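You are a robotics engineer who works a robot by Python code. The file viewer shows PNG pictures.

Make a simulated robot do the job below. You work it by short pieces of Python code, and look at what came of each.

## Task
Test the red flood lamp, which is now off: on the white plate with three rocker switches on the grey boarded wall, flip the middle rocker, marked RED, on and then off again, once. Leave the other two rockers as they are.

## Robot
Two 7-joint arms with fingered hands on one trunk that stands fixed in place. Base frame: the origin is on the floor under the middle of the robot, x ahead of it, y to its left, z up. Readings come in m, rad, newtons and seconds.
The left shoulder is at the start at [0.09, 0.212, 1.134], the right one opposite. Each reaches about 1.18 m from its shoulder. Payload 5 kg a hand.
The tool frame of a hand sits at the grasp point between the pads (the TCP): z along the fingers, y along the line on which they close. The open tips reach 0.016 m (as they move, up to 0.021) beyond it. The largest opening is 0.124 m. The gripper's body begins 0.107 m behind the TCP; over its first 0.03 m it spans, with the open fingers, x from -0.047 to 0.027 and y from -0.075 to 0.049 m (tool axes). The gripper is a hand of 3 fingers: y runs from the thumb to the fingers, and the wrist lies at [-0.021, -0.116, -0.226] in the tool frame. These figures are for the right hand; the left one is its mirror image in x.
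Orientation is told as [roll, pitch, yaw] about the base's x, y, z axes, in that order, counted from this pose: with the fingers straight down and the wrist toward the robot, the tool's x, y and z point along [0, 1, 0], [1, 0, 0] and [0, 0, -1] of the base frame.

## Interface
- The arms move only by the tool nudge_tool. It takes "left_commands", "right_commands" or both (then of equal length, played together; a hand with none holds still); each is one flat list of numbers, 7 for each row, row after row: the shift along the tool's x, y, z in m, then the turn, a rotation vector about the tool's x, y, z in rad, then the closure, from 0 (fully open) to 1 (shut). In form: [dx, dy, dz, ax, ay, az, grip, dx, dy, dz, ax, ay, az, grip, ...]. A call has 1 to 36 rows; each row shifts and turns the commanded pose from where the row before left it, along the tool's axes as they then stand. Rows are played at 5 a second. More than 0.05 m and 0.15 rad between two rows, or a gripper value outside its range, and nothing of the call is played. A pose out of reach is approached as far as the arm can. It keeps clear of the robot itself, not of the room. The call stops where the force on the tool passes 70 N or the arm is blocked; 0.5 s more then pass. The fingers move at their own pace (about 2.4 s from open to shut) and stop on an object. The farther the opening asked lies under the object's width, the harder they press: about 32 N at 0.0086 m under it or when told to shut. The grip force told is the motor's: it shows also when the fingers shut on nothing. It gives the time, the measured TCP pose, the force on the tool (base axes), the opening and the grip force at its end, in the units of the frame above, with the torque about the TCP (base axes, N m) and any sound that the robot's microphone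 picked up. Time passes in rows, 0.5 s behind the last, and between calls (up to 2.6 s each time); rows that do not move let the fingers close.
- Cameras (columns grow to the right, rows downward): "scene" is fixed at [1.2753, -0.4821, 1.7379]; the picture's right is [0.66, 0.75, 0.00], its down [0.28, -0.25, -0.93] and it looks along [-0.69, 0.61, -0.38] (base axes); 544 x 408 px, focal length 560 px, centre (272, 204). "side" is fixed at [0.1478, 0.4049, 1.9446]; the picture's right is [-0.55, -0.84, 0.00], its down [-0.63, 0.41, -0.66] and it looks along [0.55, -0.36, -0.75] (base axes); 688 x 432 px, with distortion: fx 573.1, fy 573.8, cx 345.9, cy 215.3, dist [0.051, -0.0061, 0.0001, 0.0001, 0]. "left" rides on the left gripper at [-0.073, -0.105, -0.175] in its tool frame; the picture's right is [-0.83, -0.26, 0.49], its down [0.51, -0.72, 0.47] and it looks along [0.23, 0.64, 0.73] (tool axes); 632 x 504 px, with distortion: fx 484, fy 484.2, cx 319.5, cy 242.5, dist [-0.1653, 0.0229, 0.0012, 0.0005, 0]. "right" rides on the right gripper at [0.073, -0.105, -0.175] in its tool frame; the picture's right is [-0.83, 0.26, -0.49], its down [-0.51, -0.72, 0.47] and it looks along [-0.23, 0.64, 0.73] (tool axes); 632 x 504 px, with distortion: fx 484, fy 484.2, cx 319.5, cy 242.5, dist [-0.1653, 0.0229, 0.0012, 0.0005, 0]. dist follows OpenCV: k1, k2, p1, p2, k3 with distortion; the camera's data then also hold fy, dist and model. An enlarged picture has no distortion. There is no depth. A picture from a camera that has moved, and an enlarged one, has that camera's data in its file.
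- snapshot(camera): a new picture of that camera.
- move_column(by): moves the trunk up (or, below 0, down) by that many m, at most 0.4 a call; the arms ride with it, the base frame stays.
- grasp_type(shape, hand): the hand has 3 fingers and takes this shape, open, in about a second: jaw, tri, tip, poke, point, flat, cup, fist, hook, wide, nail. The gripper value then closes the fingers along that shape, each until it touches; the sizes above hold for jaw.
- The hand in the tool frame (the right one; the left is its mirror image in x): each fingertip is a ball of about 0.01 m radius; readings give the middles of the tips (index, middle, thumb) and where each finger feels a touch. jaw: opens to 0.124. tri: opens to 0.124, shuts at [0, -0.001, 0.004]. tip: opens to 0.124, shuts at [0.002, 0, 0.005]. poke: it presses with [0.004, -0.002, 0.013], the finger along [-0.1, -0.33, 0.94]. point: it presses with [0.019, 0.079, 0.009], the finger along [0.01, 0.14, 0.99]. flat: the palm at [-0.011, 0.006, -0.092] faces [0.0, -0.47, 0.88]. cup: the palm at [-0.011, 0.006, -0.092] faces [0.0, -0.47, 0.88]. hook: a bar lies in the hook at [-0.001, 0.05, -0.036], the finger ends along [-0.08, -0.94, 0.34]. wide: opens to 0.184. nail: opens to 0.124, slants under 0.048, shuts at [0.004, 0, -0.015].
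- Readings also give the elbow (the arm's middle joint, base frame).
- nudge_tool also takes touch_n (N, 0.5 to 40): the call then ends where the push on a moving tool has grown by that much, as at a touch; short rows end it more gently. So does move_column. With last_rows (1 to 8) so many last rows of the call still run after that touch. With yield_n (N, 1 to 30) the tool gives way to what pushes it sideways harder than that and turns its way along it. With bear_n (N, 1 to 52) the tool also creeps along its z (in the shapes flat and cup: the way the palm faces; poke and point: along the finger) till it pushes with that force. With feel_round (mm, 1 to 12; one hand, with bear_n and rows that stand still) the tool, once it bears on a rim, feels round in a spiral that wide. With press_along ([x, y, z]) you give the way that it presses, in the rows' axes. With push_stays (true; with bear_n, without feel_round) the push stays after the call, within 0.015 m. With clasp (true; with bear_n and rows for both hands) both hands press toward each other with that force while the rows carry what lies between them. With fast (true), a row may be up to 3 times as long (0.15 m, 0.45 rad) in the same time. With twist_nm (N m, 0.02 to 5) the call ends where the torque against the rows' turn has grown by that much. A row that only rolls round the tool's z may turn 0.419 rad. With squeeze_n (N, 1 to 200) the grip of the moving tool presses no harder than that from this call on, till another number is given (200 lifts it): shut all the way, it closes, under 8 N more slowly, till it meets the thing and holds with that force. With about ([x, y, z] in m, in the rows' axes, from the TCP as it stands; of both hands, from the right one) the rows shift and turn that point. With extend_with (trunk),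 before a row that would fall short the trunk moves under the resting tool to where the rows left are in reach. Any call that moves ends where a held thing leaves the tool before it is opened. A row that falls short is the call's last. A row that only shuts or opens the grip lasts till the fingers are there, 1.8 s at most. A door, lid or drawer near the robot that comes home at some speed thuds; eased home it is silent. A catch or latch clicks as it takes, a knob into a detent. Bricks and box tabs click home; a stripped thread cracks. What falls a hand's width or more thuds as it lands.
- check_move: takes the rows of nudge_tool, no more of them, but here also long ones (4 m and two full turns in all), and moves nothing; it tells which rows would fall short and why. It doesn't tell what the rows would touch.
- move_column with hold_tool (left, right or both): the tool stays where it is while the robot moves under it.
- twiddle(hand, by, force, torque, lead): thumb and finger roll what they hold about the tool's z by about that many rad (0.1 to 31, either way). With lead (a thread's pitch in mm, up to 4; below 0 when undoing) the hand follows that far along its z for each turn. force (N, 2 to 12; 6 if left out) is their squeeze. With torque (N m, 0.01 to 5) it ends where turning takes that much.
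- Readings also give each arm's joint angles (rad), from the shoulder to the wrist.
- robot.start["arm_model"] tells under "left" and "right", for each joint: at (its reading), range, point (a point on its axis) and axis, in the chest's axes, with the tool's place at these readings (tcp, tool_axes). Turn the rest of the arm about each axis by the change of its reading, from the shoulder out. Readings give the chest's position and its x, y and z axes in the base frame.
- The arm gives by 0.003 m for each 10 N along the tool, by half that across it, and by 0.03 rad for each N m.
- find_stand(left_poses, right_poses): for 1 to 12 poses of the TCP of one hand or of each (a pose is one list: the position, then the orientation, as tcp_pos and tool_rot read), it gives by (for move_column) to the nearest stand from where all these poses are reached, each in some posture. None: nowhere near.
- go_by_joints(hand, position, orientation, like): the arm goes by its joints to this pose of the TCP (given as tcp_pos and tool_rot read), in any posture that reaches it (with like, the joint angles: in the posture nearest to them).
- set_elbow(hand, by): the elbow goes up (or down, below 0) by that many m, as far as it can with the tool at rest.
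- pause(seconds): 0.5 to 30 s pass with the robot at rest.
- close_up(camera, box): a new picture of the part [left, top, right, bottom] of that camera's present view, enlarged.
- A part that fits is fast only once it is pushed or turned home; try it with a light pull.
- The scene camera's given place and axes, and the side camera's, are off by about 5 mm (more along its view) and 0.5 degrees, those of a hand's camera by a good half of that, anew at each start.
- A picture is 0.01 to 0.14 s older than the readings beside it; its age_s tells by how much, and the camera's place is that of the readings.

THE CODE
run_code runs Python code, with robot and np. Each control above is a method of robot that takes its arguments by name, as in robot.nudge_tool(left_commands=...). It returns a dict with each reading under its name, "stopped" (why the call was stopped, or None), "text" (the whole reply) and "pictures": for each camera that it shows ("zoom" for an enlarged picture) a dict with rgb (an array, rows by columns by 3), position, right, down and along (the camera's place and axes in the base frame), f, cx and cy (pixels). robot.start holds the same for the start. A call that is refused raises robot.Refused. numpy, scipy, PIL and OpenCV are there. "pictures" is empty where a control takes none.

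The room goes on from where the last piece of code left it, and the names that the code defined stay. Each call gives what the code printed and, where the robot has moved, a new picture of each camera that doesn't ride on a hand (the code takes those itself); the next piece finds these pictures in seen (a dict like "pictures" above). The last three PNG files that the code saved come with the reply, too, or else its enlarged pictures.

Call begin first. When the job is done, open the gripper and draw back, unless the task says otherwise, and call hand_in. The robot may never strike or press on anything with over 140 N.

Request:
begin()

```text
The code runs in /workdir/runs/start0.
clock: 0.0
left_tcp_pos: [0.4585, 0.3883, 1.3885]
left_tool_rot: [0.0, 0.0, 0.002]
left_contact_force: [-0.3, 0.2, -0.3]
left_wrist_torque: [-0.01, 0.01, 0.03]
left_gripper_width: 0.1238
left_grip_force: 0.1
left_shape: jaw
left_fingertips: [[-0.0091, 0.0712, 0.0041], [0.0162, 0.0706, 0.005], [0.0002, -0.0718, 0.0019]]
left_joint angles: [0.897, 2.042, 0.574, 1.946, 2.054, -1.58, 0.588]
left_elbow: [0.0476, 0.6268, 1.3632]
right_tcp_pos: [0.5038, -0.0682, 1.4135]
right_tool_rot: [-0.001, 0.0, 0.0]
right_contact_force: [-0.1, -0.3, 0.1]
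right_wrist_torque: [0.0, 0.03, 0.01]
right_gripper_width: 0.1237
right_grip_force: 0.0
right_shape: jaw
right_fingertips: [[0.0098, 0.0718, 0.0041], [-0.0159, 0.0724, 0.005], [0.0001, -0.0717, 0.0025]]
right_joint angles: [2.841, 0.621, -1.117, 1.885, -1.384, 2.011, -1.827]
right_elbow: [0.3987, -0.465, 1.4034]
trunk travel left (down, up): [-0.325, 0.238]
chest position: [0.0732, -0.0, 1.1448]
chest axes: [[0.8311, 0.0003, -0.5561], [-0.0004, 1.0, 0.0], [0.5561, 0.0002, 0.8311]]
at 0 s; pictures: scene, side
```

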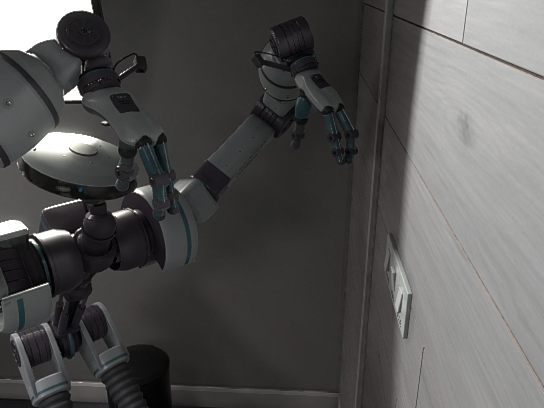

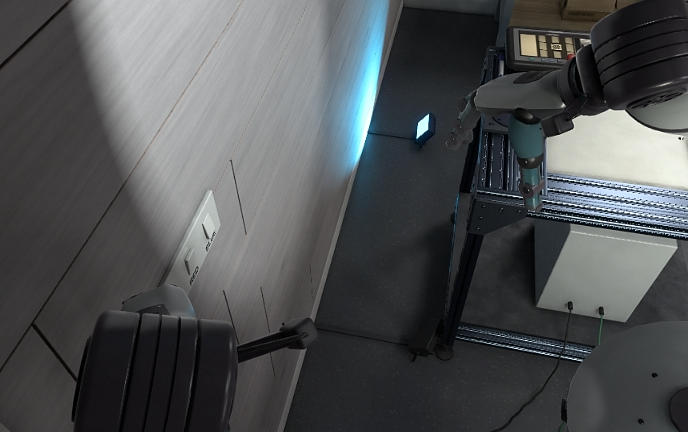

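```python
from PIL import Image
import json
print(robot.start.keys())
for k,v in robot.start['pictures'].items():
    print(k,{a:b for a,b in v.items() if a!='rgb'})
print(robot.start['arm_model'])
def save(p,name):
    Image.fromarray(np.asarray(p['rgb']).astype(np.uint8)).save(name)
z1=robot.close_up(camera='scene',box=[350,220,450,350])['pictures']['zoom']; save(z1,'z1.png')
z2=robot.close_up(camera='side',box=[140,180,260,310])['pictures']['zoom']; save(z2,'z2.png')
l=robot.snapshot(camera='left')['pictures']['left']; r=robot.snapshot(camera='right')['pictures']['right']
Image.fromarray(np.hstack([l['rgb'],r['rgb']]).astype(np.uint8)).save('lr.png')
for v in (z1,z2,l,r): print({a:b for a,b in v.items() if a!='rgb'}, v['rgb'].shape)
```

```text
dict_keys(['stopped', 'text', 'clock', 'left_tcp_pos', 'left_tool_rot', 'left_contact_force', 'left_wrist_torque', 'left_gripper_width', 'left_grip_force', 'left_shape', 'left_fingertips', 'left_joint angles', 'left_elbow', 'right_tcp_pos', 'right_tool_rot', 'right_contact_force', 'right_wrist_torque', 'right_gripper_width', 'right_grip_force', 'right_shape', 'right_fingertips', 'right_joint angles', 'right_elbow', 'trunk travel left (down, up)', 'chest position', 'chest axes', 'pictures', 'arm_model'])
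scene {'position': array([ 1.2753, -0.4821,  1.7379]), 'right': array([0.6636, 0.7481, 0.    ]), 'down': array([ 0.2839, -0.2518, -0.9252]), 'along': array([-0.6922,  0.614 , -0.3794]), 'f': 560.5, 'cx': 272.0, 'cy': 204.0, 'age_s': 0.039}
right {'position': array([0.3988, 0.005 , 1.5891]), 'right': array([ 0.2611, -0.8306,  0.4919]), 'down': array([-0.7204, -0.5069, -0.4735]), 'along': array([ 0.6426, -0.2307, -0.7306]), 'f': 484.0, 'cx': 319.5, 'cy': 242.5, 'fy': 484.2, 'dist': array([-0.1653,  0.0229,  0.0012,  0.0005,  0.    ]), 'model': 'radial', 'age_s': 0.044}
left {'position': array([0.3545, 0.3161, 1.5642]), 'right': array([-0.2617, -0.8301, -0.4923]), 'down': array([-0.722 ,  0.5069, -0.471 ]), 'along': array([ 0.6406,  0.2322, -0.732 ]), 'f': 484.0, 'cx': 319.5, 'cy': 242.5, 'fy': 484.2, 'dist': array([-0.1653,  0.0229,  0.0012,  0.0005,  0.    ]), 'model': 'radial', 'age_s': 0.021}
side {'position': array([0.1478, 0.4049, 1.9446]), 'right': array([-0.5467, -0.8373,  0.    ]), 'down': array([-0.627 ,  0.4095, -0.6627]), 'along': array([ 0.5549, -0.3623, -0.7489]), 'f': 573.1, 'cx': 345.9, 'cy': 215.3, 'fy': 573.8, 'dist': array([ 0.051 , -0.0061,  0.0001,  0.0001,  0.    ]), 'model': 'radial', 'age_s': 0.039}
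{'left': {'at': [0.8978, 2.04204, 0.57439, 1.94534, 2.05425, -1.58005, 0.58887], 'range': [[-1.15192, 2.96706], [-0.40143, 2.56563], [-2.56563, 2.56563], [0.03491, 2.51327], [-2.86234, 2.86234], [-2.00713, 2.00713], [-3.00197, 3.00197]], 'point': [[0.02, 0.1279, 0.0], [0.02, 0.2117, 0.0], [-0.031, 0.3396, 0.0406], [-0.1447, 0.6291, 0.1698], [-0.1172, 0.5772, 0.3032], [-0.0377, 0.4104, 0.5399], [0.0142, 0.4103, 0.5218]], 'axis': [[0.0, -1.0, 0.0], [0.6234, 0.0, 0.7819], [0.355, -0.891, -0.283], [0.9236, 0.3812, -0.0415], [-0.2647, 0.5555, -0.7883], [-0.1837, -0.8315, -0.5243], [-0.9442, 0.0009, 0.3295]], 'slides': [False, False, False, False, False, False, False], 'tcp': [0.1838, 0.3888, 0.4168], 'tool_axes': [[0.0009, 1.0, -0.0002], [0.8314, -0.0006, 0.5557], [0.5557, -0.0007, -0.8314]]}, 'right': {'at': [2.8414, 0.62099, -1.11666, 1.88513, -1.38335, 2.00992, -1.82823], 'range': [[-1.15192, 2.96706], [-0.40143, 2.56563], [-2.56563, 2.56563], [0.03491, 2.51327], [-2.86234, 2.86234], [-2.00713, 2.00713], [-3.00197, 3.00197]], 'point': [[0.02, -0.128, 0.0], [0.02, -0.2117, 0.0], [0.0545, -0.2952, 0.1115], [0.1255, -0.4638, 0.3943], [0.0848, -0.352, 0.4784], [-0.0131, -0.0892, 0.586], [0.0389, -0.0892, 0.5679]], 'axis': [[0.0, -1.0, 0.0], [0.9553, 0.0, -0.2957], [0.2405, -0.5819, 0.7769], [-0.9339, -0.3568, 0.0219], [-0.3258, 0.8749, 0.3582], [-0.3184, 0.2552, -0.913], [0.9443, 0.0005, -0.3292]], 'slides': [False, False, False, False, False, False, False], 'tcp': [0.2085, -0.0677, 0.4629], 'tool_axes': [[-0.0002, 1.0, 0.0008], [0.8312, -0.0003, 0.556], [0.556, 0.0008, -0.8312]]}}
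{'position': array([ 1.2753, -0.4821,  1.7379]), 'right': array([0.6636, 0.7481, 0.    ]), 'down': array([ 0.2839, -0.2518, -0.9252]), 'along': array([-0.6922,  0.614 , -0.3794]), 'f': 1759.1, 'cx': -129.7, 'cy': -50.2, 'age_s': 0.039} (408, 544, 3)
{'position': array([0.1478, 0.4049, 1.9446]), 'right': array([-0.5467, -0.8373,  0.    ]), 'down': array([-0.627 ,  0.4095, -0.6627]), 'along': array([ 0.5549, -0.3623, -0.7489]), 'f': 1915.6, 'cx': 828.9, 'cy': 117.8, 'age_s': 0.039} (433, 688, 3)
{'position': array([0.3545, 0.3161, 1.5642]), 'right': array([-0.2617, -0.8301, -0.4923]), 'down': array([-0.722 ,  0.5069, -0.471 ]), 'along': array([ 0.6406,  0.2322, -0.732 ]), 'f': 484.0, 'cx': 319.5, 'cy': 242.5, 'fy': 484.2, 'dist': array([-0.1653,  0.0229,  0.0012,  0.0005,  0.    ]), 'model': 'radial', 'age_s': 0.021} (504, 632, 3)
{'position': array([0.3988, 0.005 , 1.5891]), 'right': array([ 0.2611, -0.8306,  0.4919]), 'down': array([-0.7204, -0.5069, -0.4735]), 'along': array([ 0.6426, -0.2307, -0.7306]), 'f': 484.0, 'cx': 319.5, 'cy': 242.5, 'fy': 484.2, 'dist': array([-0.1653,  0.0229,  0.0012,  0.0005,  0.    ]), 'model': 'radial', 'age_s': 0.044} (504, 632, 3)
at 0 s; pictures: z1.png, z2.png, lr.png
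```

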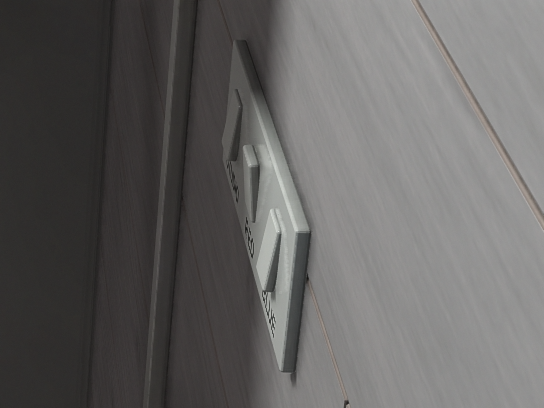

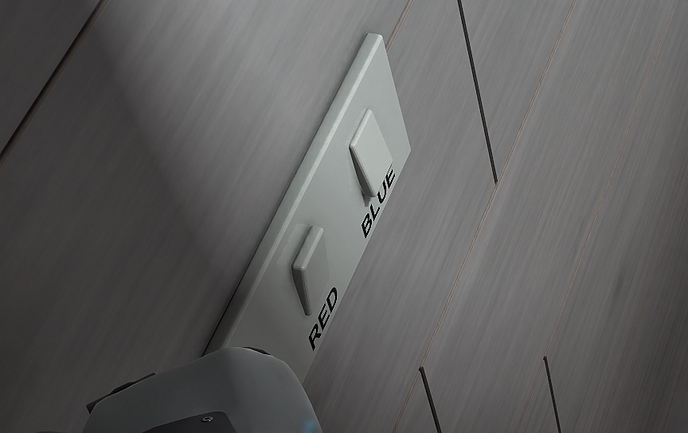

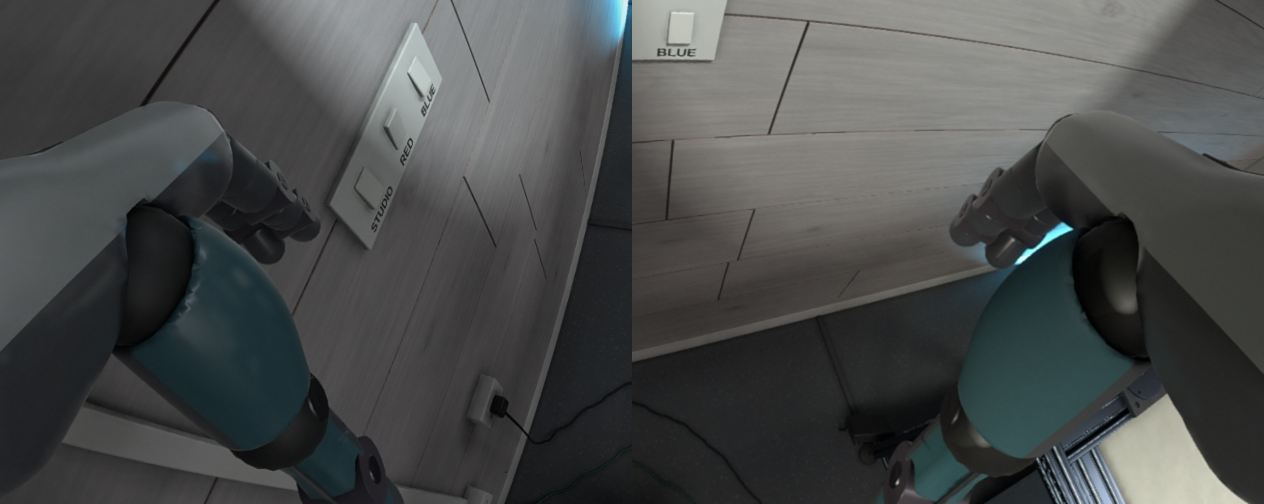

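```python
z3=robot.close_up(camera='left',box=[300,10,470,260])['pictures']['zoom']; save(z3,'z3.png')
z4=robot.close_up(camera='right',box=[0,0,120,95])['pictures']['zoom']; save(z4,'z4.png')
z5=robot.close_up(camera='left',box=[355,90,445,170])['pictures']['zoom']; save(z5,'z5.png')
for v in (z3,z4,z5): print({a:b for a,b in v.items() if a!='rgb'}, v['rgb'].shape)
```

```text
{'position': array([0.3545, 0.3161, 1.5642]), 'right': array([-0.2617, -0.8301, -0.4923]), 'down': array([-0.722 ,  0.5069, -0.471 ]), 'along': array([ 0.6406,  0.2322, -0.732 ]), 'f': 921.4, 'cx': 183.2, 'cy': 470.4, 'age_s': 0.021} (504, 632, 3)
{'position': array([0.3988, 0.005 , 1.5891]), 'right': array([ 0.2611, -0.8306,  0.4919]), 'down': array([-0.7204, -0.5069, -0.4735]), 'along': array([ 0.6426, -0.2307, -0.7306]), 'f': 1911.0, 'cx': 1458.7, 'cy': 1112.2, 'age_s': 0.044} (504, 632, 3)
{'position': array([0.3545, 0.3161, 1.5642]), 'right': array([-0.2617, -0.8301, -0.4923]), 'down': array([-0.722 ,  0.5069, -0.471 ]), 'along': array([ 0.6406,  0.2322, -0.732 ]), 'f': 2896.2, 'cx': -177.2, 'cy': 939.8, 'age_s': 0.021} (504, 632, 3)
at 0 s; pictures: z3.png, z4.png, z5.png
```

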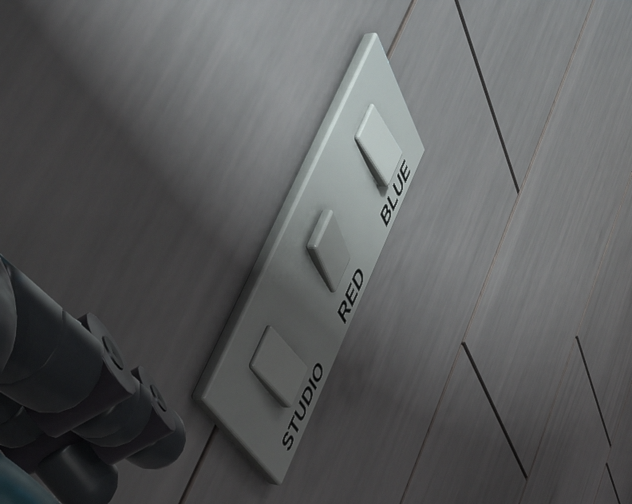

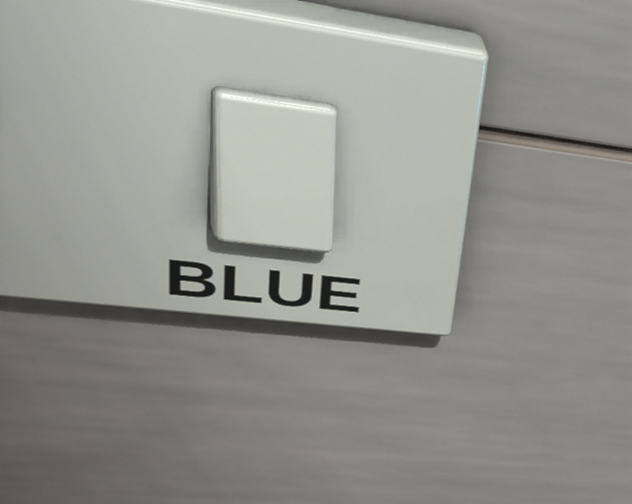

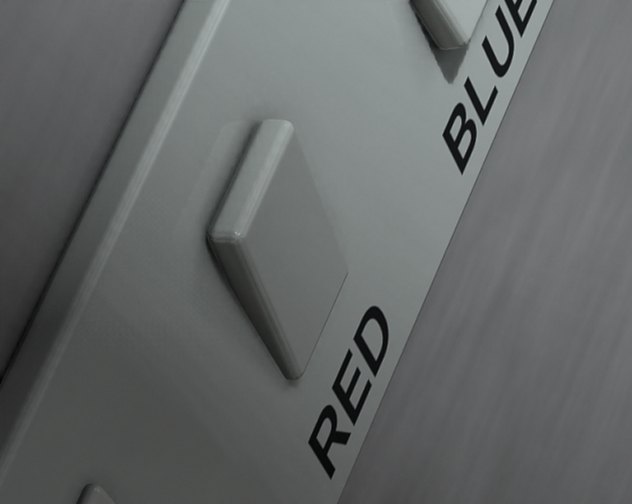

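```python
def ray(p,u,v):
    d=p['along']+p['right']*(u-p['cx'])/p['f']+p['down']*(v-p['cy'])/p['f']
    return np.array(p['position']),d/np.linalg.norm(d)
def tri(obs):
    A=np.zeros((3,3));b=np.zeros(3);rs=[]
    for p,u,v in obs:
        o,d=ray(p,u,v);M=np.eye(3)-np.outer(d,d);A+=M;b+=M@o;rs.append((o,M))
    x=np.linalg.solve(A,b)
    return x,[round(float(np.linalg.norm(M@(x-o))),4) for o,M in rs]
def proj(p,X):
    d=np.array(X)-p['position'];z=d@p['along']
    return np.array([p['cx']+p['f']*(d@p['right'])/z,p['cy']+p['f']*(d@p['down'])/z])
np.set_printoptions(precision=4,suppress=True)
P={}
P['TR']=tri([(z1,298,233),(z2,381,37),(z3,376,35),(z4,486,54)])
P['BR']=tri([(z1,281,371),(z2,411,150),(z3,424,149),(z4,450,334)])
P['TL']=tri([(z1,234,42),(z3,202,400)])
P['BL']=tri([(z1,222,160),(z3,278,483)])
P['redTR']=tri([(z1,247,165),(z2,323,229),(z5,293,126)])
P['redTL']=tri([(z1,243,147),(z2,302,268),(z5,240,241)])
P['redBL']=tri([(z2,309,315),(z5,298,378)])
P['blueBR']=tri([(z1,263,290),(z2,392,159),(z3,402,153),(z4,331,250)])
P['blueBL']=tri([(z1,256,266),(z2,374,196),(z3,386,185),(z4,218,239)])
for k,v in P.items(): print(k,v)
```

```text
TR (array([0.8267, 0.225 , 1.2503]), [0.0065, 0.0045, 0.0021, 0.0025])
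BR (array([0.8264, 0.2241, 1.1627]), [0.0067, 0.0046, 0.0023, 0.0024])
TL (array([0.6567, 0.3903, 1.2492]), [0.0056, 0.0056])
BL (array([0.6569, 0.3895, 1.1618]), [0.0062, 0.0062])
redTR (array([0.745 , 0.2939, 1.2303]), [0.0072, 0.0058, 0.002])
redTL (array([0.7291, 0.3112, 1.2295]), [0.0073, 0.006, 0.0018])
redBL (array([0.7484, 0.3162, 1.1777]), [0.0017, 0.0017])
blueBR (array([0.7983, 0.2418, 1.1935]), [0.007, 0.0052, 0.0019, 0.0025])
blueBL (array([0.7809, 0.2594, 1.1936]), [0.0075, 0.0054, 0.0027, 0.0023])
at 0 s; pictures: none, as the robot has not moved
```

```python
r=robot.grasp_type(shape='poke',hand='right'); print(r['text'])
p=robot.snapshot(camera='right')['pictures']['right']; save(p,'r.png')
```

```text
clock: 1.6
left_tcp_pos: [0.4585, 0.3881, 1.3886]
left_tool_rot: [0.0, 0.0, 0.002]
left_contact_force: [0.2, -0.3, -0.2]
left_wrist_torque: [-0.03, -0.02, 0.0]
left_gripper_width: 0.1238
left_grip_force: 0.1
left_shape: jaw
left_fingertips: [[-0.0091, 0.0712, 0.0041], [0.0162, 0.0706, 0.005], [0.0002, -0.0718, 0.0019]]
left_joint angles: [0.897, 2.042, 0.574, 1.946, 2.054, -1.58, 0.59]
left_elbow: [0.047, 0.6297, 1.3666]
right_tcp_pos: [0.5035, -0.0683, 1.4136]
right_tool_rot: [-0.001, 0.0, 0.0]
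right_contact_force: [-0.3, 0.0, -0.3]
right_wrist_torque: [0.03, -0.01, 0.0]
right_gripper_width: 0.0001
right_grip_force: 0.0
right_shape: poke
right_fingertips: [[0.0031, 0.0069, 0.0055], [-0.0129, -0.0038, -0.0513], [0.0186, 0.0001, -0.0428]]
right_joint angles: [2.841, 0.621, -1.117, 1.885, -1.384, 2.009, -1.829]
right_elbow: [0.3987, -0.465, 1.4034]
trunk travel left (down, up): [-0.325, 0.238]
chest position: [0.073, -0.0, 1.1448]
chest axes: [[0.8312, 0.0, -0.556], [0.0, 1.0, 0.0], [0.556, 0.0, 0.8312]]
at 2 s; pictures: scene, side, r.png
```

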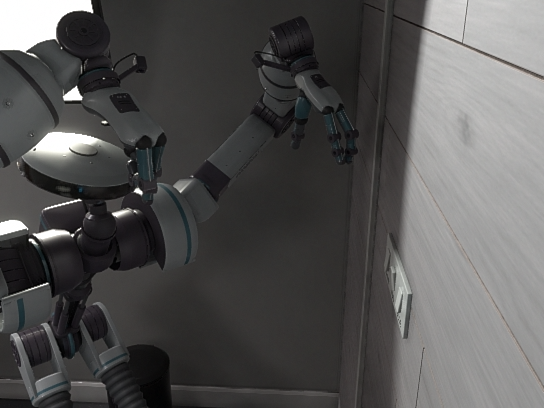

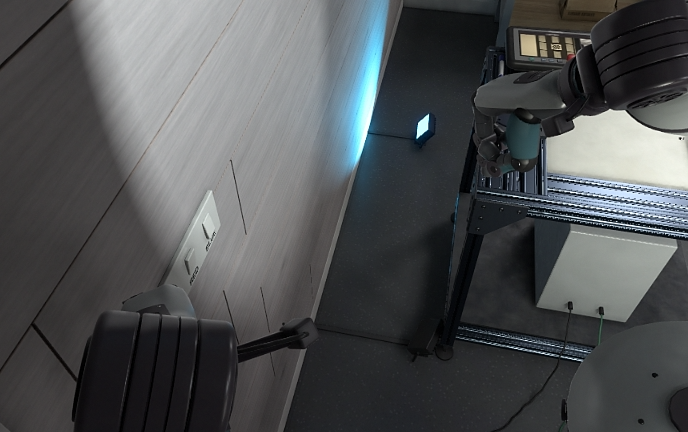

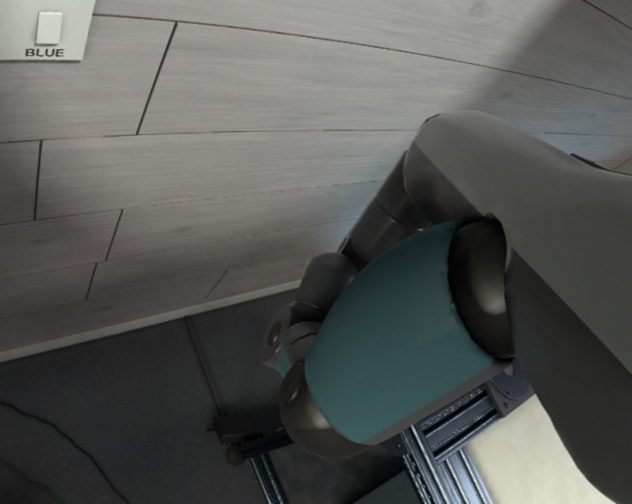

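```python
from scipy.spatial.transform import Rotation as Rot
R0=np.array([[0,1,0],[1,0,0],[0,0,-1.]]).T
def Rof(rpy): return Rot.from_euler('xyz',rpy).as_matrix()@R0
def rpyof(R): return Rot.from_matrix(R@R0.T).as_euler('xyz')
S=r
def pose(h='right'): return np.array(S[h+'_tcp_pos']),Rof(S[h+'_tool_rot'])
def rows(p0,Ra,p1,Rb,grip,step=0.03,astep=0.1,N=None):
    rv=Rot.from_matrix(Ra.T@Rb).as_rotvec()
    if N is None: N=int(max(1,np.ceil(np.linalg.norm(p1-p0)/step),np.ceil(np.linalg.norm(rv)/astep)))
    out=[];R=Ra.copy()
    for i in range(N):
        out+=list(R.T@((p1-p0)/N))+list(rv/N)+[grip]
        R=R@Rot.from_rotvec(rv/N).as_matrix()
    return [float(x) for x in out]
t=P['TR'][0]-P['TL'][0]; t[2]=0; t/=np.linalg.norm(t)
n=np.array([-t[1],t[0],0]); up=np.array([0,0,1.])
print(t,n)
a=np.radians(8)
zt=n*np.cos(a)+up*np.sin(a); xt=-t; yt=np.cross(zt,xt)
Rg=np.column_stack([xt,yt,zt]); print(Rg,np.linalg.det(Rg),rpyof(Rg))
red=np.array([0.740,0.303,1.222])
pg=red-0.13*n
p0,Ra=pose()
cmd=rows(p0,Ra,pg,Rg,1.0); print(len(cmd)//7)
print(robot.check_move(right_commands=cmd)['text'])
print(robot.find_stand(right_poses=[list(pg)+list(rpyof(Rg)),list(red)+list(rpyof(Rg))])['text'])
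```

```text
[ 0.7168 -0.6973  0.    ] [0.6973 0.7168 0.    ]
[[-0.7168 -0.097   0.6905]
 [ 0.6973 -0.0998  0.7098]
 [-0.      0.9903  0.1392]] 1.0000000000000004 [ 3.1416 -1.4312 -2.3424]
19
right hand would fall short: row 13, 14, 15, 16, 17, 18, 19 (row 13: joint 5 at its end (1 is at the shoulder); short by 0.019 m and 0.105 rad; another posture of the arm reaches the last pose; with extend_with the robot looks for a place from which the rows are in reach)
right fingertips at the last pose, as now bent (base frame): [[0.651, 0.216, 1.23], [0.624, 0.165, 1.211], [0.608, 0.192, 1.216]]
by: 0.0
at 2 s; pictures: scene, side
```

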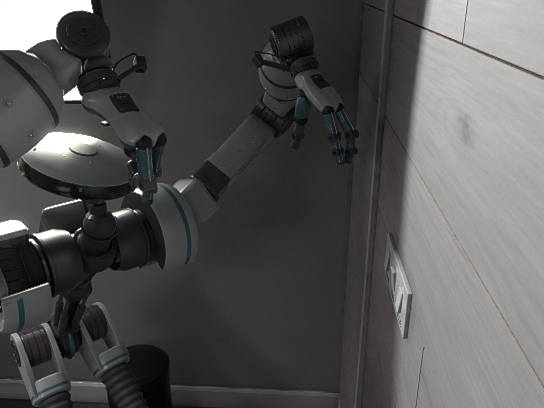

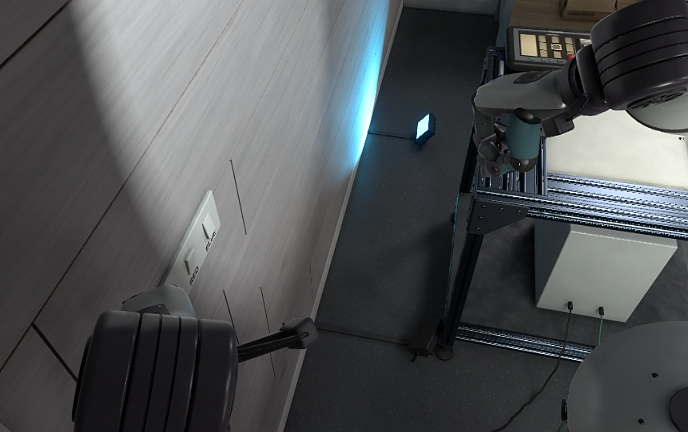

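```python
fd=np.array([-0.1,-0.33,0.94]); fd/=np.linalg.norm(fd)
def align(a,b):
    v=np.cross(a,b); s=np.linalg.norm(v)
    return Rot.from_rotvec(v/s*np.arctan2(s,a@b)).as_matrix()
Rbase=np.column_stack([-t,up,n])
def goalR(roll,pitch=0):
    d=n*np.cos(np.radians(pitch))+up*np.sin(np.radians(pitch))
    Rb=Rot.from_rotvec(t*np.radians(pitch)).as_matrix()@Rbase
    return Rb@Rot.from_euler('z',roll,degrees=True).as_matrix()@align(fd,np.array([0,0,1.]))
for pitch in (0,-12):
  for roll in (-120,-90,-60,-30,0,30,60,90,120):
    Rg=goalR(roll,pitch)
    cmd=rows(p0,Ra,pg,Rg,1.0,step=0.045,astep=0.14)+rows(pg,Rg,red+0.01*n,Rg,1.0,step=0.045)
    w=pg+Rg@np.array([-0.021,-0.116,-0.226])
    print(pitch,roll,len(cmd)//7,'fing',Rg@fd,'wrist',w,robot.check_move(right_commands=cmd)['text'].split('\n')[0][:200])
```

```text
0 -120 27 fing [0.6973 0.7168 0.    ] wrist [ 0.6286 -0.0098  1.3498] right hand would fall short: row 14, 15, 16, 17, 18, 19, 20, 21, 22, 23 (row 14: joint 1, 7 at its end (1 is at the shoulder); short by 0.006 m and 0.07 rad; another posture of the arm reaches the las
0 -90 25 fing [ 0.6973  0.7168 -0.    ] wrist [ 0.6611 -0.0414  1.2635] right hand would fall short: row 21 (row 21: joint 5, 7 at its end (1 is at the shoulder); short by 0.009 m and 0.07 rad; another posture of the arm reaches the last pose; with extend_with the robot l
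0 -60 22 fing [ 0.6973  0.7168 -0.    ] wrist [ 0.6584 -0.0387  1.1661] every row is in reach
0 -30 21 fing [ 0.6973  0.7168 -0.    ] wrist [ 0.6211 -0.0024  1.0837] every row is in reach
0 0 19 fing [ 0.6973  0.7168 -0.    ] wrist [0.5593 0.0577 1.0384] right hand would fall short: row 9, 10, 11, 12, 13, 14, 15, 16, 17, 18, 19 (row 9: joint 4, 5 at its end (1 is at the shoulder); short by 0.009 m and 0.052 rad; another posture of the arm reaches the 
0 30 18 fing [ 0.6973  0.7168 -0.    ] wrist [0.4895 0.1256 1.0422] right hand would fall short: row 10, 11, 12, 13, 14, 15, 16, 17 (row 10: joint 1, 5 at its end (1 is at the shoulder); short by 0.027 m and 0.14 rad; another posture of the arm reaches the last pose; 
0 60 18 fing [ 0.6973  0.7168 -0.    ] wrist [0.4304 0.1831 1.0942] right hand would fall short: row 14 (row 14: joint 1, 6 at its end (1 is at the shoulder); short by 0.023 m and 0.122 rad; another posture of the arm reaches the last pose; with extend_with the robot 
0 90 18 fing [ 0.6973  0.7168 -0.    ] wrist [0.3979 0.2147 1.1805] every row is in reach
0 120 19 fing [0.6973 0.7168 0.    ] wrist [0.4007 0.212  1.2779] every row is in reach
-12 -120 27 fing [ 0.6821  0.7011 -0.2079] wrist [0.6498 0.012  1.3827] right hand would fall short: row 12, 13, 14, 15, 16, 17, 18, 19, 20, 21, 22, 23, 24, 25, 26, 27 (row 12: joint 1, 7 at its end (1 is at the shoulder); short by 0.006 m and 0.052 rad; another posture o
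-12 -90 24 fing [ 0.6821  0.7011 -0.2079] wrist [ 0.6698 -0.0325  1.2983] every row is in reach
-12 -60 22 fing [ 0.6821  0.7011 -0.2079] wrist [ 0.6529 -0.0443  1.2031] every row is in reach
-12 -30 20 fing [ 0.6821  0.7011 -0.2079] wrist [ 0.6037 -0.0203  1.1225] every row is in reach
-12 0 18 fing [ 0.6821  0.7011 -0.2079] wrist [0.5353 0.033  1.0781] right hand would fall short: row 9, 10, 11, 12, 13, 14, 15, 16, 17, 18 (row 9: joint 5 at its end (1 is at the shoulder); short by 0.004 m and 0.017 rad; another posture of the arm reaches the last po
-12 30 17 fing [ 0.6821  0.7011 -0.2079] wrist [0.466  0.1015 1.0819] right hand would fall short: row 10, 11, 12, 13, 14, 15, 16 (row 10: joint 1, 5 at its end (1 is at the shoulder); short by 0.025 m and 0.122 rad; another posture of the arm reaches the last pose; wit
-12 60 16 fing [ 0.6821  0.7011 -0.2079] wrist [0.4145 0.1667 1.1328] every row is in reach
-12 90 17 fing [ 0.6821  0.7011 -0.2079] wrist [0.3945 0.2112 1.2171] every row is in reach
-12 120 18 fing [ 0.6821  0.7011 -0.2079] wrist [0.4114 0.223  1.3124] every row is in reach
at 2 s; pictures: scene, side
```

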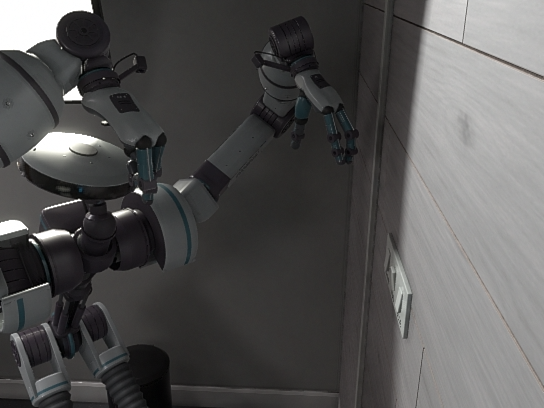

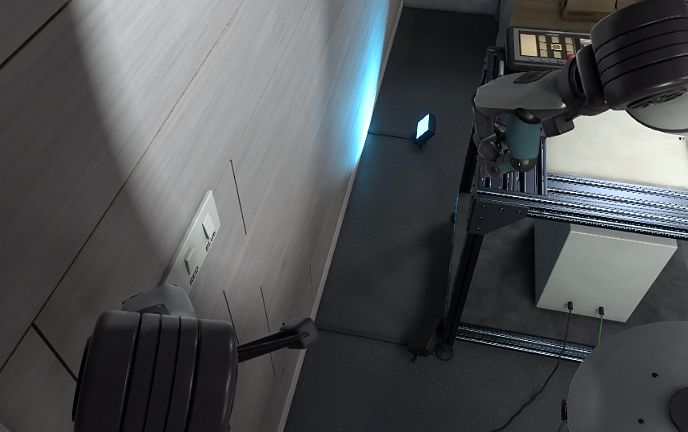

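```python
Rg=goalR(-55,-6)
cmd=rows(p0,Ra,pg,Rg,1.0,step=0.03,astep=0.09)
c=robot.check_move(right_commands=cmd)['text']; print(len(cmd)//7,c)
if c.startswith('every'):
    S=robot.nudge_tool(right_commands=cmd); print(S['text'])
    l=robot.snapshot(camera='left')['pictures']['left']; rr=robot.snapshot(camera='right')['pictures']['right']
    Image.fromarray(np.hstack([l['rgb'],rr['rgb']]).astype(np.uint8)).save('lr.png')
```

```text
27 every row is in reach
right fingertips at the last pose, as now bent (base frame): [[0.646, 0.219, 1.224], [0.638, 0.159, 1.23], [0.623, 0.176, 1.208]]
clock: 7.5
left_tcp_pos: [0.458, 0.3893, 1.3879]
left_tool_rot: [0.0, 0.002, 0.002]
left_contact_force: [0.3, -0.2, 0.8]
left_wrist_torque: [0.0, -0.06, 0.01]
left_gripper_width: 0.1238
left_grip_force: 0.0
left_shape: jaw
left_fingertips: [[-0.0091, 0.0712, 0.0041], [0.0162, 0.0706, 0.005], [0.0002, -0.0718, 0.0019]]
left_joint angles: [0.899, 2.046, 0.578, 1.941, 2.058, -1.581, 0.586]
left_elbow: [0.0448, 0.631, 1.3642]
right_tcp_pos: [0.6523, 0.2108, 1.2229]
right_tool_rot: [-1.583, -0.63, 2.714]
right_contact_force: [1.1, 1.6, 0.1]
right_wrist_torque: [0.05, -0.06, 0.01]
right_gripper_width: 0.0001
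right_grip_force: 0.1
right_shape: poke
right_fingertips: [[0.0032, 0.0013, 0.0036], [-0.0126, -0.0042, -0.0573], [0.0075, -0.0037, -0.0498]]
right_joint angles: [1.96, 0.569, -1.239, 1.916, -2.88, -0.374, -2.854]
right_elbow: [0.504, -0.4405, 1.0577]
right joints allow a turn about the tool's z of: [1.571, -0.175]
trunk travel left (down, up): [-0.325, 0.238]
chest position: [0.0756, 0.0001, 1.1423]
chest axes: [[0.8296, 0.0, -0.5583], [0.0, 1.0, 0.0], [0.5583, 0.0, 0.8296]]
at 8 s; pictures: scene, side, lr.png
```

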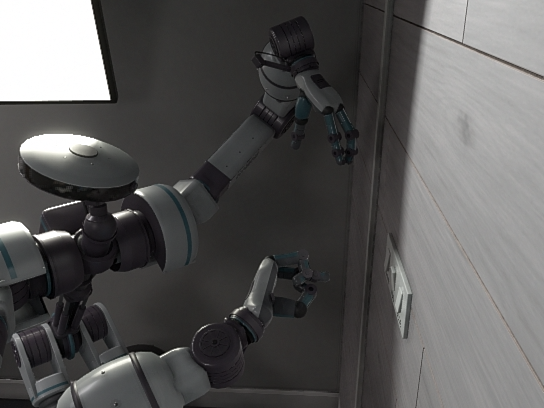

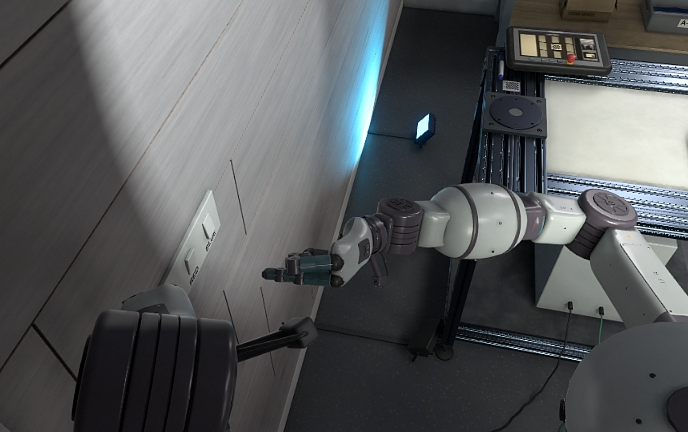

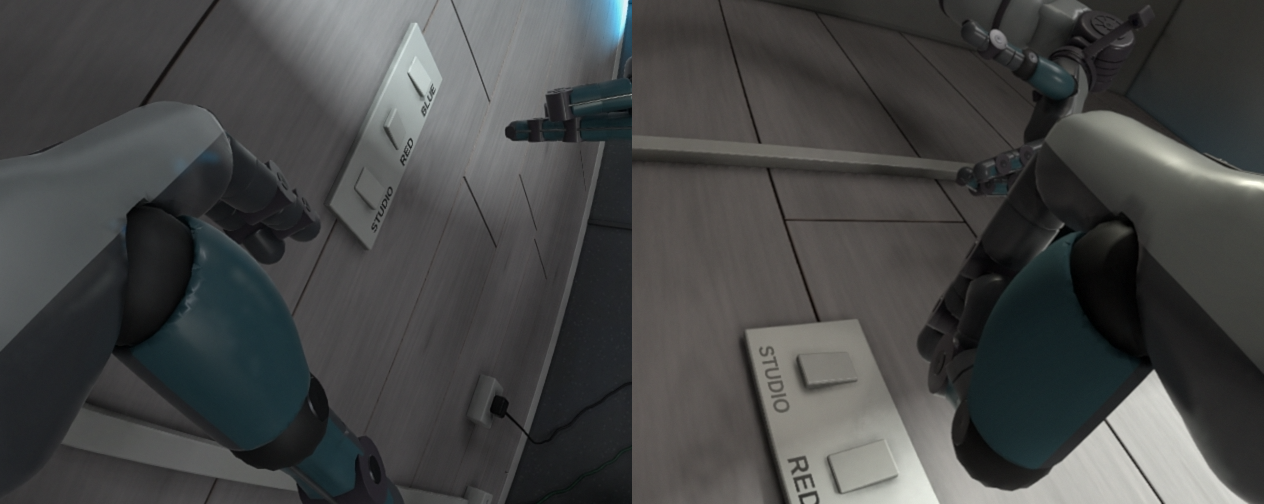

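```python
z6=robot.close_up(camera='right',box=[170,400,300,504])['pictures']['zoom']; save(z6,'z6.png')
z7=robot.close_up(camera='left',box=[360,60,560,200])['pictures']['zoom']; save(z7,'z7.png')
z8=robot.close_up(camera='side',box=[170,220,310,310])['pictures']['zoom']; save(z8,'z8.png')
M=robot.start['arm_model']['right']
def fk(q,St=None):
    St=St or S
    R=np.eye(3);tt=np.zeros(3);el=None
    for i in range(7):
        ax=np.array(M['axis'][i]);ax/=np.linalg.norm(ax);pt=np.array(M['point'][i])
        if i==3: el=R@pt+tt
        Ri=Rot.from_rotvec(ax*(q[i]-M['at'][i])).as_matrix()
        tt=tt+R@(pt-Ri@pt);R=R@Ri
    C=np.array(St['chest axes']).T;c=np.array(St['chest position'])
    return c+C@(R@np.array(M['tcp'])+tt),C@R@np.array(M['tool_axes']).T,c+C@el
q=np.array(S['right_joint angles'])
print(fk(q)); print(pose()); print(Rg,pg)
from scipy.optimize import least_squares
def ik(p,R,q0,ez):
    def f(q):
        a,b,e=fk(q)
        return np.r_[a-p,0.3*Rot.from_matrix(R.T@b).as_rotvec(),0.3*(e[2]-ez)]
    s=least_squares(f,q0);return s.x,s.cost
for roll,pitch in ((-55,-6),(-55,-15),(-45,-15),(-65,-6),(-65,-15),(-40,-6)):
  for ez in (0.98,1.06,1.15):
    print(roll,pitch,ez,ik(pg,goalR(roll,pitch),q,ez)[0].round(2),ik(red,goalR(roll,pitch),q,ez)[0].round(2))
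```

```text
(array([0.6523, 0.2109, 1.2235]), array([[-0.529 , -0.7356,  0.423 ],
       [ 0.2583,  0.3352,  0.9061],
       [-0.8083,  0.5886,  0.0127]]), array([ 0.5072, -0.4407,  1.0576]))
(array([0.6523, 0.2108, 1.2229]), array([[-0.531 , -0.7353,  0.4212],
       [ 0.2554,  0.3351,  0.9069],
       [-0.808 ,  0.5891,  0.0099]]))
[[-0.5284 -0.7354  0.4243]
 [ 0.2552  0.3391  0.9055]
 [-0.8097  0.5868  0.0085]] [0.6493 0.2098 1.222 ]
-55 -6 0.98 [ 1.76  0.49 -0.99  1.93 -3.53 -0.38 -2.3 ] [ 1.79  0.23 -0.97  1.57 -3.63 -0.51 -2.3 ]
-55 -6 1.06 [ 1.97  0.58 -1.25  1.93 -2.87 -0.37 -2.87] [ 1.98  0.32 -1.24  1.57 -3.02 -0.47 -2.76]
-55 -6 1.15 [ 2.21  0.61 -1.54  1.93 -2.32 -0.48 -3.32] [ 2.2   0.36 -1.54  1.57 -2.45 -0.56 -3.18]
-55 -15 0.98 [ 1.76  0.47 -0.93  1.93 -3.96 -0.42 -1.75] [ 1.79  0.21 -0.9   1.58 -3.99 -0.55 -1.86]
-55 -15 1.06 [ 1.96  0.57 -1.18  1.93 -3.34 -0.31 -2.27] [ 1.98  0.32 -1.18  1.58 -3.41 -0.43 -2.28]
-55 -15 1.15 [ 2.2   0.62 -1.47  1.93 -2.57 -0.36 -2.94] [ 2.2   0.37 -1.48  1.58 -2.71 -0.45 -2.82]
-45 -15 0.98 [ 1.76  0.51 -1.    1.98 -3.63 -0.22 -1.99] [ 1.79  0.25 -0.99  1.63 -3.68 -0.35 -2.05]
-45 -15 1.06 [ 1.96  0.59 -1.25  1.98 -2.59 -0.23 -2.93] [ 1.98  0.34 -1.25  1.63 -2.86 -0.32 -2.71]
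-45 -15 1.15 [ 2.21  0.62 -1.54  1.98 -2.01 -0.4  -3.4 ] [ 2.2   0.38 -1.54  1.63 -2.21 -0.45 -3.2 ]
-65 -6 0.98 [ 1.77  0.46 -0.92  1.9  -3.88 -0.54 -2.04] [ 1.79  0.19 -0.88  1.54 -3.95 -0.68 -2.12]
-65 -6 1.06 [ 1.96  0.56 -1.17  1.9  -3.38 -0.43 -2.45] [ 1.98  0.3  -1.16  1.54 -3.45 -0.55 -2.46]
-65 -6 1.15 [ 2.2   0.61 -1.47  1.9  -2.77 -0.45 -2.97] [ 2.2   0.35 -1.47  1.54 -2.85 -0.55 -2.9 ]
-65 -15 0.98 [ 1.77  0.42 -0.85  1.89 -4.12 -0.63 -1.68] [ 1.79  0.15 -0.8   1.53 -4.19 -0.77 -1.8 ]
-65 -15 1.06 [ 1.96  0.54 -1.1   1.89 -3.72 -0.47 -1.98] [ 1.98  0.28 -1.1   1.53 -3.75 -0.59 -2.06]
-65 -15 1.15 [ 2.19  0.6  -1.4   1.89 -3.11 -0.41 -2.49] [ 2.19  0.35 -1.4   1.53 -3.16 -0.52 -2.49]
-40 -6 0.98 [ 1.77  0.52 -1.11  1.97 -2.56 -0.29 -3.13] [ 1.8   0.27 -1.1   1.62 -2.89 -0.38 -2.86]
-40 -6 1.06 [ 1.97  0.58 -1.36  1.97 -2.08 -0.44 -3.51] [ 1.99  0.34 -1.35  1.62 -2.31 -0.49 -3.29]
-40 -6 1.15 [ 2.21  0.6  -1.64  1.97 -1.82 -0.64 -3.67] [ 2.21  0.35 -1.64  1.62 -1.94 -0.68 -3.51]
at 8 s; pictures: z6.png, z7.png, z8.png
```

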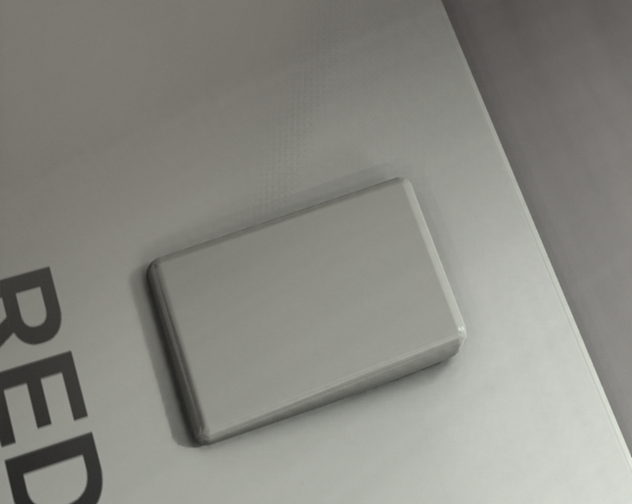

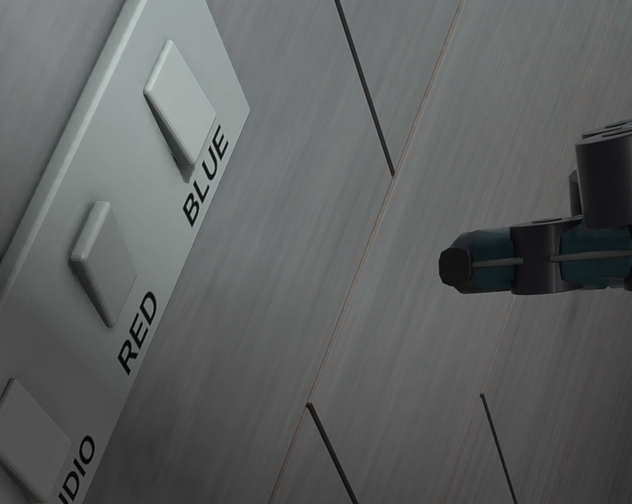

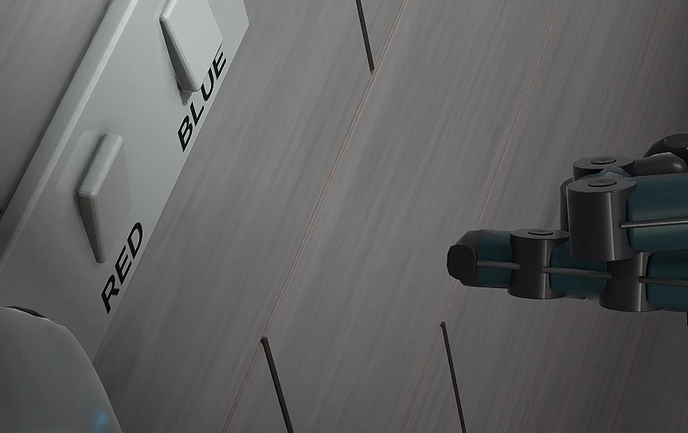

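```python
obs={'TL':[(z6,403,182),(z7,86,259),(z8,94,196)],'TR':[(z6,462,334),(z7,110,204),(z8,122,137)],
     'BL':[(z6,158,263),(z7,112,326),(z8,103,261)],'BR':[(z6,205,432),(z7,136,275),(z8,132,205)]}
W=np.array([t,n,up])
Q={}
for k,o in obs.items():
    Q[k]=tri(o[:2]); print(k,Q[k],W@Q[k][0],'with side',tri(o))
p,R=pose(); tip=p+R@np.array(S['right_fingertips'][0]); print('tip',tip,W@tip,proj(z7,tip),proj(z8,tip),proj(z7,tip+0.01*n),proj(z8,tip+0.01*n))
pb=pg-0.10*n
qa=ik(pb,Rg,q,1.08)[0]; qb=ik(pb,Rg,q+np.array([0,0,0,0,np.pi,0.74,np.pi]),1.08)[0]; print(qa,qb)
for s in np.linspace(0,1,11):
    a_,b_,e_=fk(qa*(1-s)+qb*s); print(round(s,1),a_,'wall gap',round((red-a_)@n,3),'cam',a_+b_@np.array([0.073,-0.105,-0.175]))
print(robot.check_move(right_commands=rows(p,R,pb,Rg,1.0))['text'])
```

```text
TL (array([0.7257, 0.3088, 1.2347]), [0.0001, 0.0001]) [0.3048 0.7274 1.2347] with side (array([0.7268, 0.3123, 1.2355]), [0.0008, 0.0037, 0.004])
TR (array([0.7419, 0.2923, 1.2351]), [0.0003, 0.0003]) [0.3279 0.7269 1.2351] with side (array([0.7434, 0.2956, 1.236 ]), [0.0006, 0.0037, 0.0038])
BL (array([0.7286, 0.3127, 1.199 ]), [0.0004, 0.0004]) [0.3042 0.7322 1.199 ] with side (array([0.7298, 0.3161, 1.1994]), [0.0011, 0.0035, 0.0037])
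BR (array([0.7447, 0.2958, 1.1986]), [0.0004, 0.0004]) [0.3275 0.7313 1.1986] with side (array([0.746, 0.299, 1.199]), [0.0011, 0.0034, 0.0036])
tip [0.6512 0.2153 1.2211] [0.3166 0.6084 1.2211] [462.589  253.5476] [490.8962 245.2757] [428.5647 253.9315] [460.9411 240.4308]
[ 1.9937  0.7845 -1.2836  2.1553 -2.6304 -0.3554 -3.0475] [ 1.9937  0.7845 -1.2835  2.1553  0.5107  0.3553  0.0946]
0.0 [0.5796 0.1381 1.222 ] wall gap 0.23 cam [ 0.544  -0.0373  1.0998]
0.1 [0.5799 0.1375 1.2249] wall gap 0.23 cam [ 0.5022 -0.0445  1.1366]
0.2 [0.5785 0.1355 1.2332] wall gap 0.233 cam [ 0.4894 -0.0576  1.1916]
0.3 [0.5816 0.1319 1.2457] wall gap 0.233 cam [ 0.5121 -0.0734  1.2438]
0.4 [0.5922 0.1277 1.2573] wall gap 0.229 cam [ 0.5626 -0.0865  1.2728]
0.5 [0.6088 0.1245 1.2619] wall gap 0.219 cam [ 0.6219 -0.0918  1.2669]
0.6 [0.6253 0.1242 1.2559] wall gap 0.208 cam [ 0.6673 -0.0866  1.2281]
0.7 [0.6337 0.1274 1.2411] wall gap 0.2 cam [ 0.6808 -0.0724  1.1715]
0.8 [0.6281 0.133  1.2242] wall gap 0.2 cam [ 0.657  -0.0544  1.1193]
0.9 [0.608 0.138 1.215] wall gap 0.21 cam [ 0.6048 -0.0404  1.0919]
1.0 [0.5796 0.1381 1.222 ] wall gap 0.23 cam [ 0.544  -0.0373  1.0998]
every row is in reach
right fingertips at the last pose, as now bent (base frame): [[0.576, 0.143, 1.219], [0.562, 0.082, 1.229], [0.554, 0.094, 1.212]]
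at 8 s; pictures: scene, side
```

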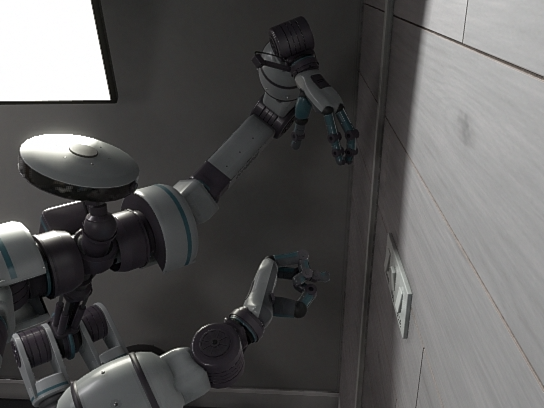

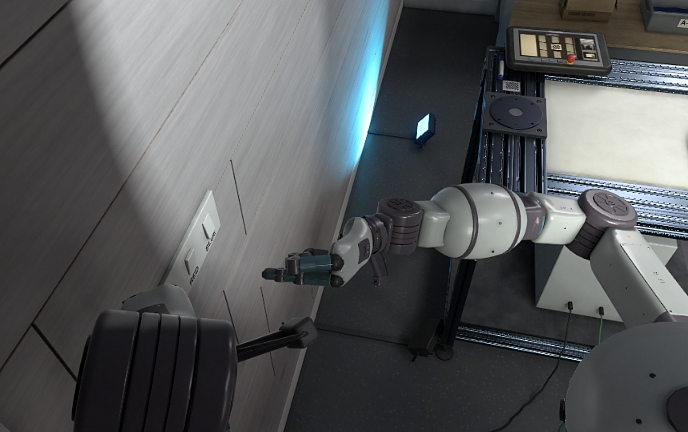

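```python
p,R=pose()
S=robot.nudge_tool(right_commands=rows(p,R,pb,Rg,1.0,step=0.02)); print(S['stopped'],S['right_tcp_pos'],S['right_joint angles'])
try:
    S=robot.go_by_joints(hand='right',position=[float(x) for x in pb],orientation=[float(x) for x in rpyof(Rg)],like=[float(x) for x in qb]); print(S['text'])
except robot.Refused as e: print('refused',e)
```

```text
None [0.5769, 0.1373, 1.2214] [1.897, 0.764, -1.183, 2.161, -2.841, -0.323, -2.866]
clock: 16.1
left_tcp_pos: [0.4572, 0.3892, 1.3908]
left_tool_rot: [0.0, 0.0, 0.002]
left_contact_force: [0.0, -0.4, 0.2]
left_wrist_torque: [0.0, -0.02, 0.0]
left_gripper_width: 0.1238
left_grip_force: 0.1
left_shape: jaw
left_fingertips: [[-0.0091, 0.0712, 0.0041], [0.0162, 0.0706, 0.005], [0.0002, -0.0718, 0.0019]]
left_joint angles: [0.895, 2.042, 0.578, 1.944, 2.054, -1.583, 0.59]
left_elbow: [0.0474, 0.6279, 1.3637]
right_tcp_pos: [0.5798, 0.1384, 1.2223]
right_tool_rot: [-1.581, -0.632, 2.711]
right_contact_force: [0.3, -0.8, 0.7]
right_wrist_torque: [-0.01, 0.01, -0.01]
right_gripper_width: 0.0001
right_grip_force: 0.0
right_shape: poke
right_fingertips: [[0.0032, 0.0013, 0.0036], [-0.0126, -0.0042, -0.0573], [0.0075, -0.0037, -0.0498]]
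right_joint angles: [2.492, 0.78, -1.869, 2.149, 1.157, 0.654, -0.433]
right_elbow: [0.437, -0.5235, 1.24]
trunk travel left (down, up): [-0.325, 0.238]
chest position: [0.0743, -0.0003, 1.1439]
chest axes: [[0.8308, 0.0, -0.5566], [0.0, 1.0, 0.0], [0.5566, 0.0, 0.8308]]
at 16 s; pictures: scene, side
```

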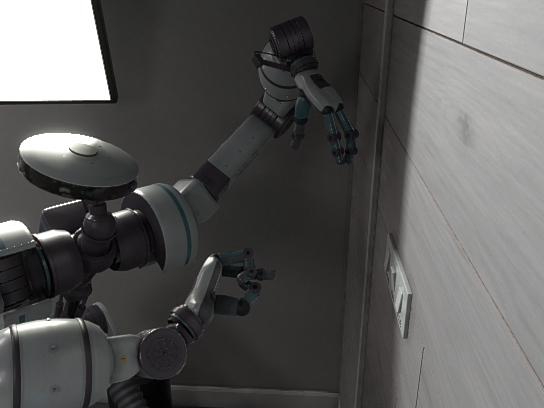

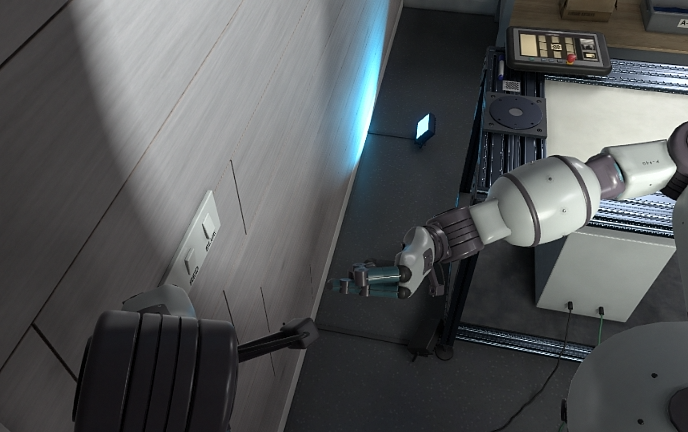

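```python
def tipnow():
    p,R=pose(); return p+R@np.array(S['right_fingertips'][0])
def move_tip(w,step=0.02,**kw):
    p,R=pose(); tgt=W.T@np.array(w)-Rg@np.array(S['right_fingertips'][0])
    return robot.nudge_tool(right_commands=rows(p,R,tgt,Rg,1.0,step=step),**kw)
def rep():
    print('stopped',S['stopped'],'tip(t,n,z)',W@tipnow(),'F',W@np.array(S['right_contact_force']),'q',S['right_joint angles'],'tips',S['right_fingertips'][0])
S=move_tip([0.316,0.66,1.228]); rep()
S=move_tip([0.316,0.697,1.228],step=0.01,touch_n=3); rep()
def views(tag=''):
    a=robot.close_up(camera='left',box=[355,85,460,170])['pictures']['zoom']
    b=robot.close_up(camera='scene',box=[360,250,440,320])['pictures']['zoom']
    c=robot.close_up(camera='side',box=[160,220,260,300])['pictures']['zoom']
    save(a,'a.png');save(b,'b.png');save(c,'c.png')
    return a,b,c
va,vb,vc=views()
for v in (va,vb,vc): print(proj(v,tipnow()),[proj(v,Q[k][0]).round() for k in Q])
```

```text
stopped None tip(t,n,z) [0.3172 0.6592 1.2295] F [-0.2828  0.0039 -0.2   ] q [2.461, 0.482, -1.852, 1.78, 1.133, 0.703, -0.342] tips [0.0032, 0.0013, 0.0036]
stopped None tip(t,n,z) [0.3144 0.697  1.2267] F [0.3564 0.2073 0.4   ] q [2.417, 0.405, -1.845, 1.674, 1.11, 0.721, -0.316] tips [0.0032, 0.0013, 0.0036]
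[396.1069 235.7004] [array([207., 252.]), array([253., 147.]), array([257., 378.]), array([303., 280.])]
[134.7577 107.1063] [array([227.,  73.]), array([237., 106.]), array([233., 169.]), array([241., 206.])]
[370.6073 222.7665] [array([253., 216.]), array([283., 153.]), array([261., 289.]), array([292., 227.])]
at 20 s; pictures: scene, side, a.png, b.png, c.png
```

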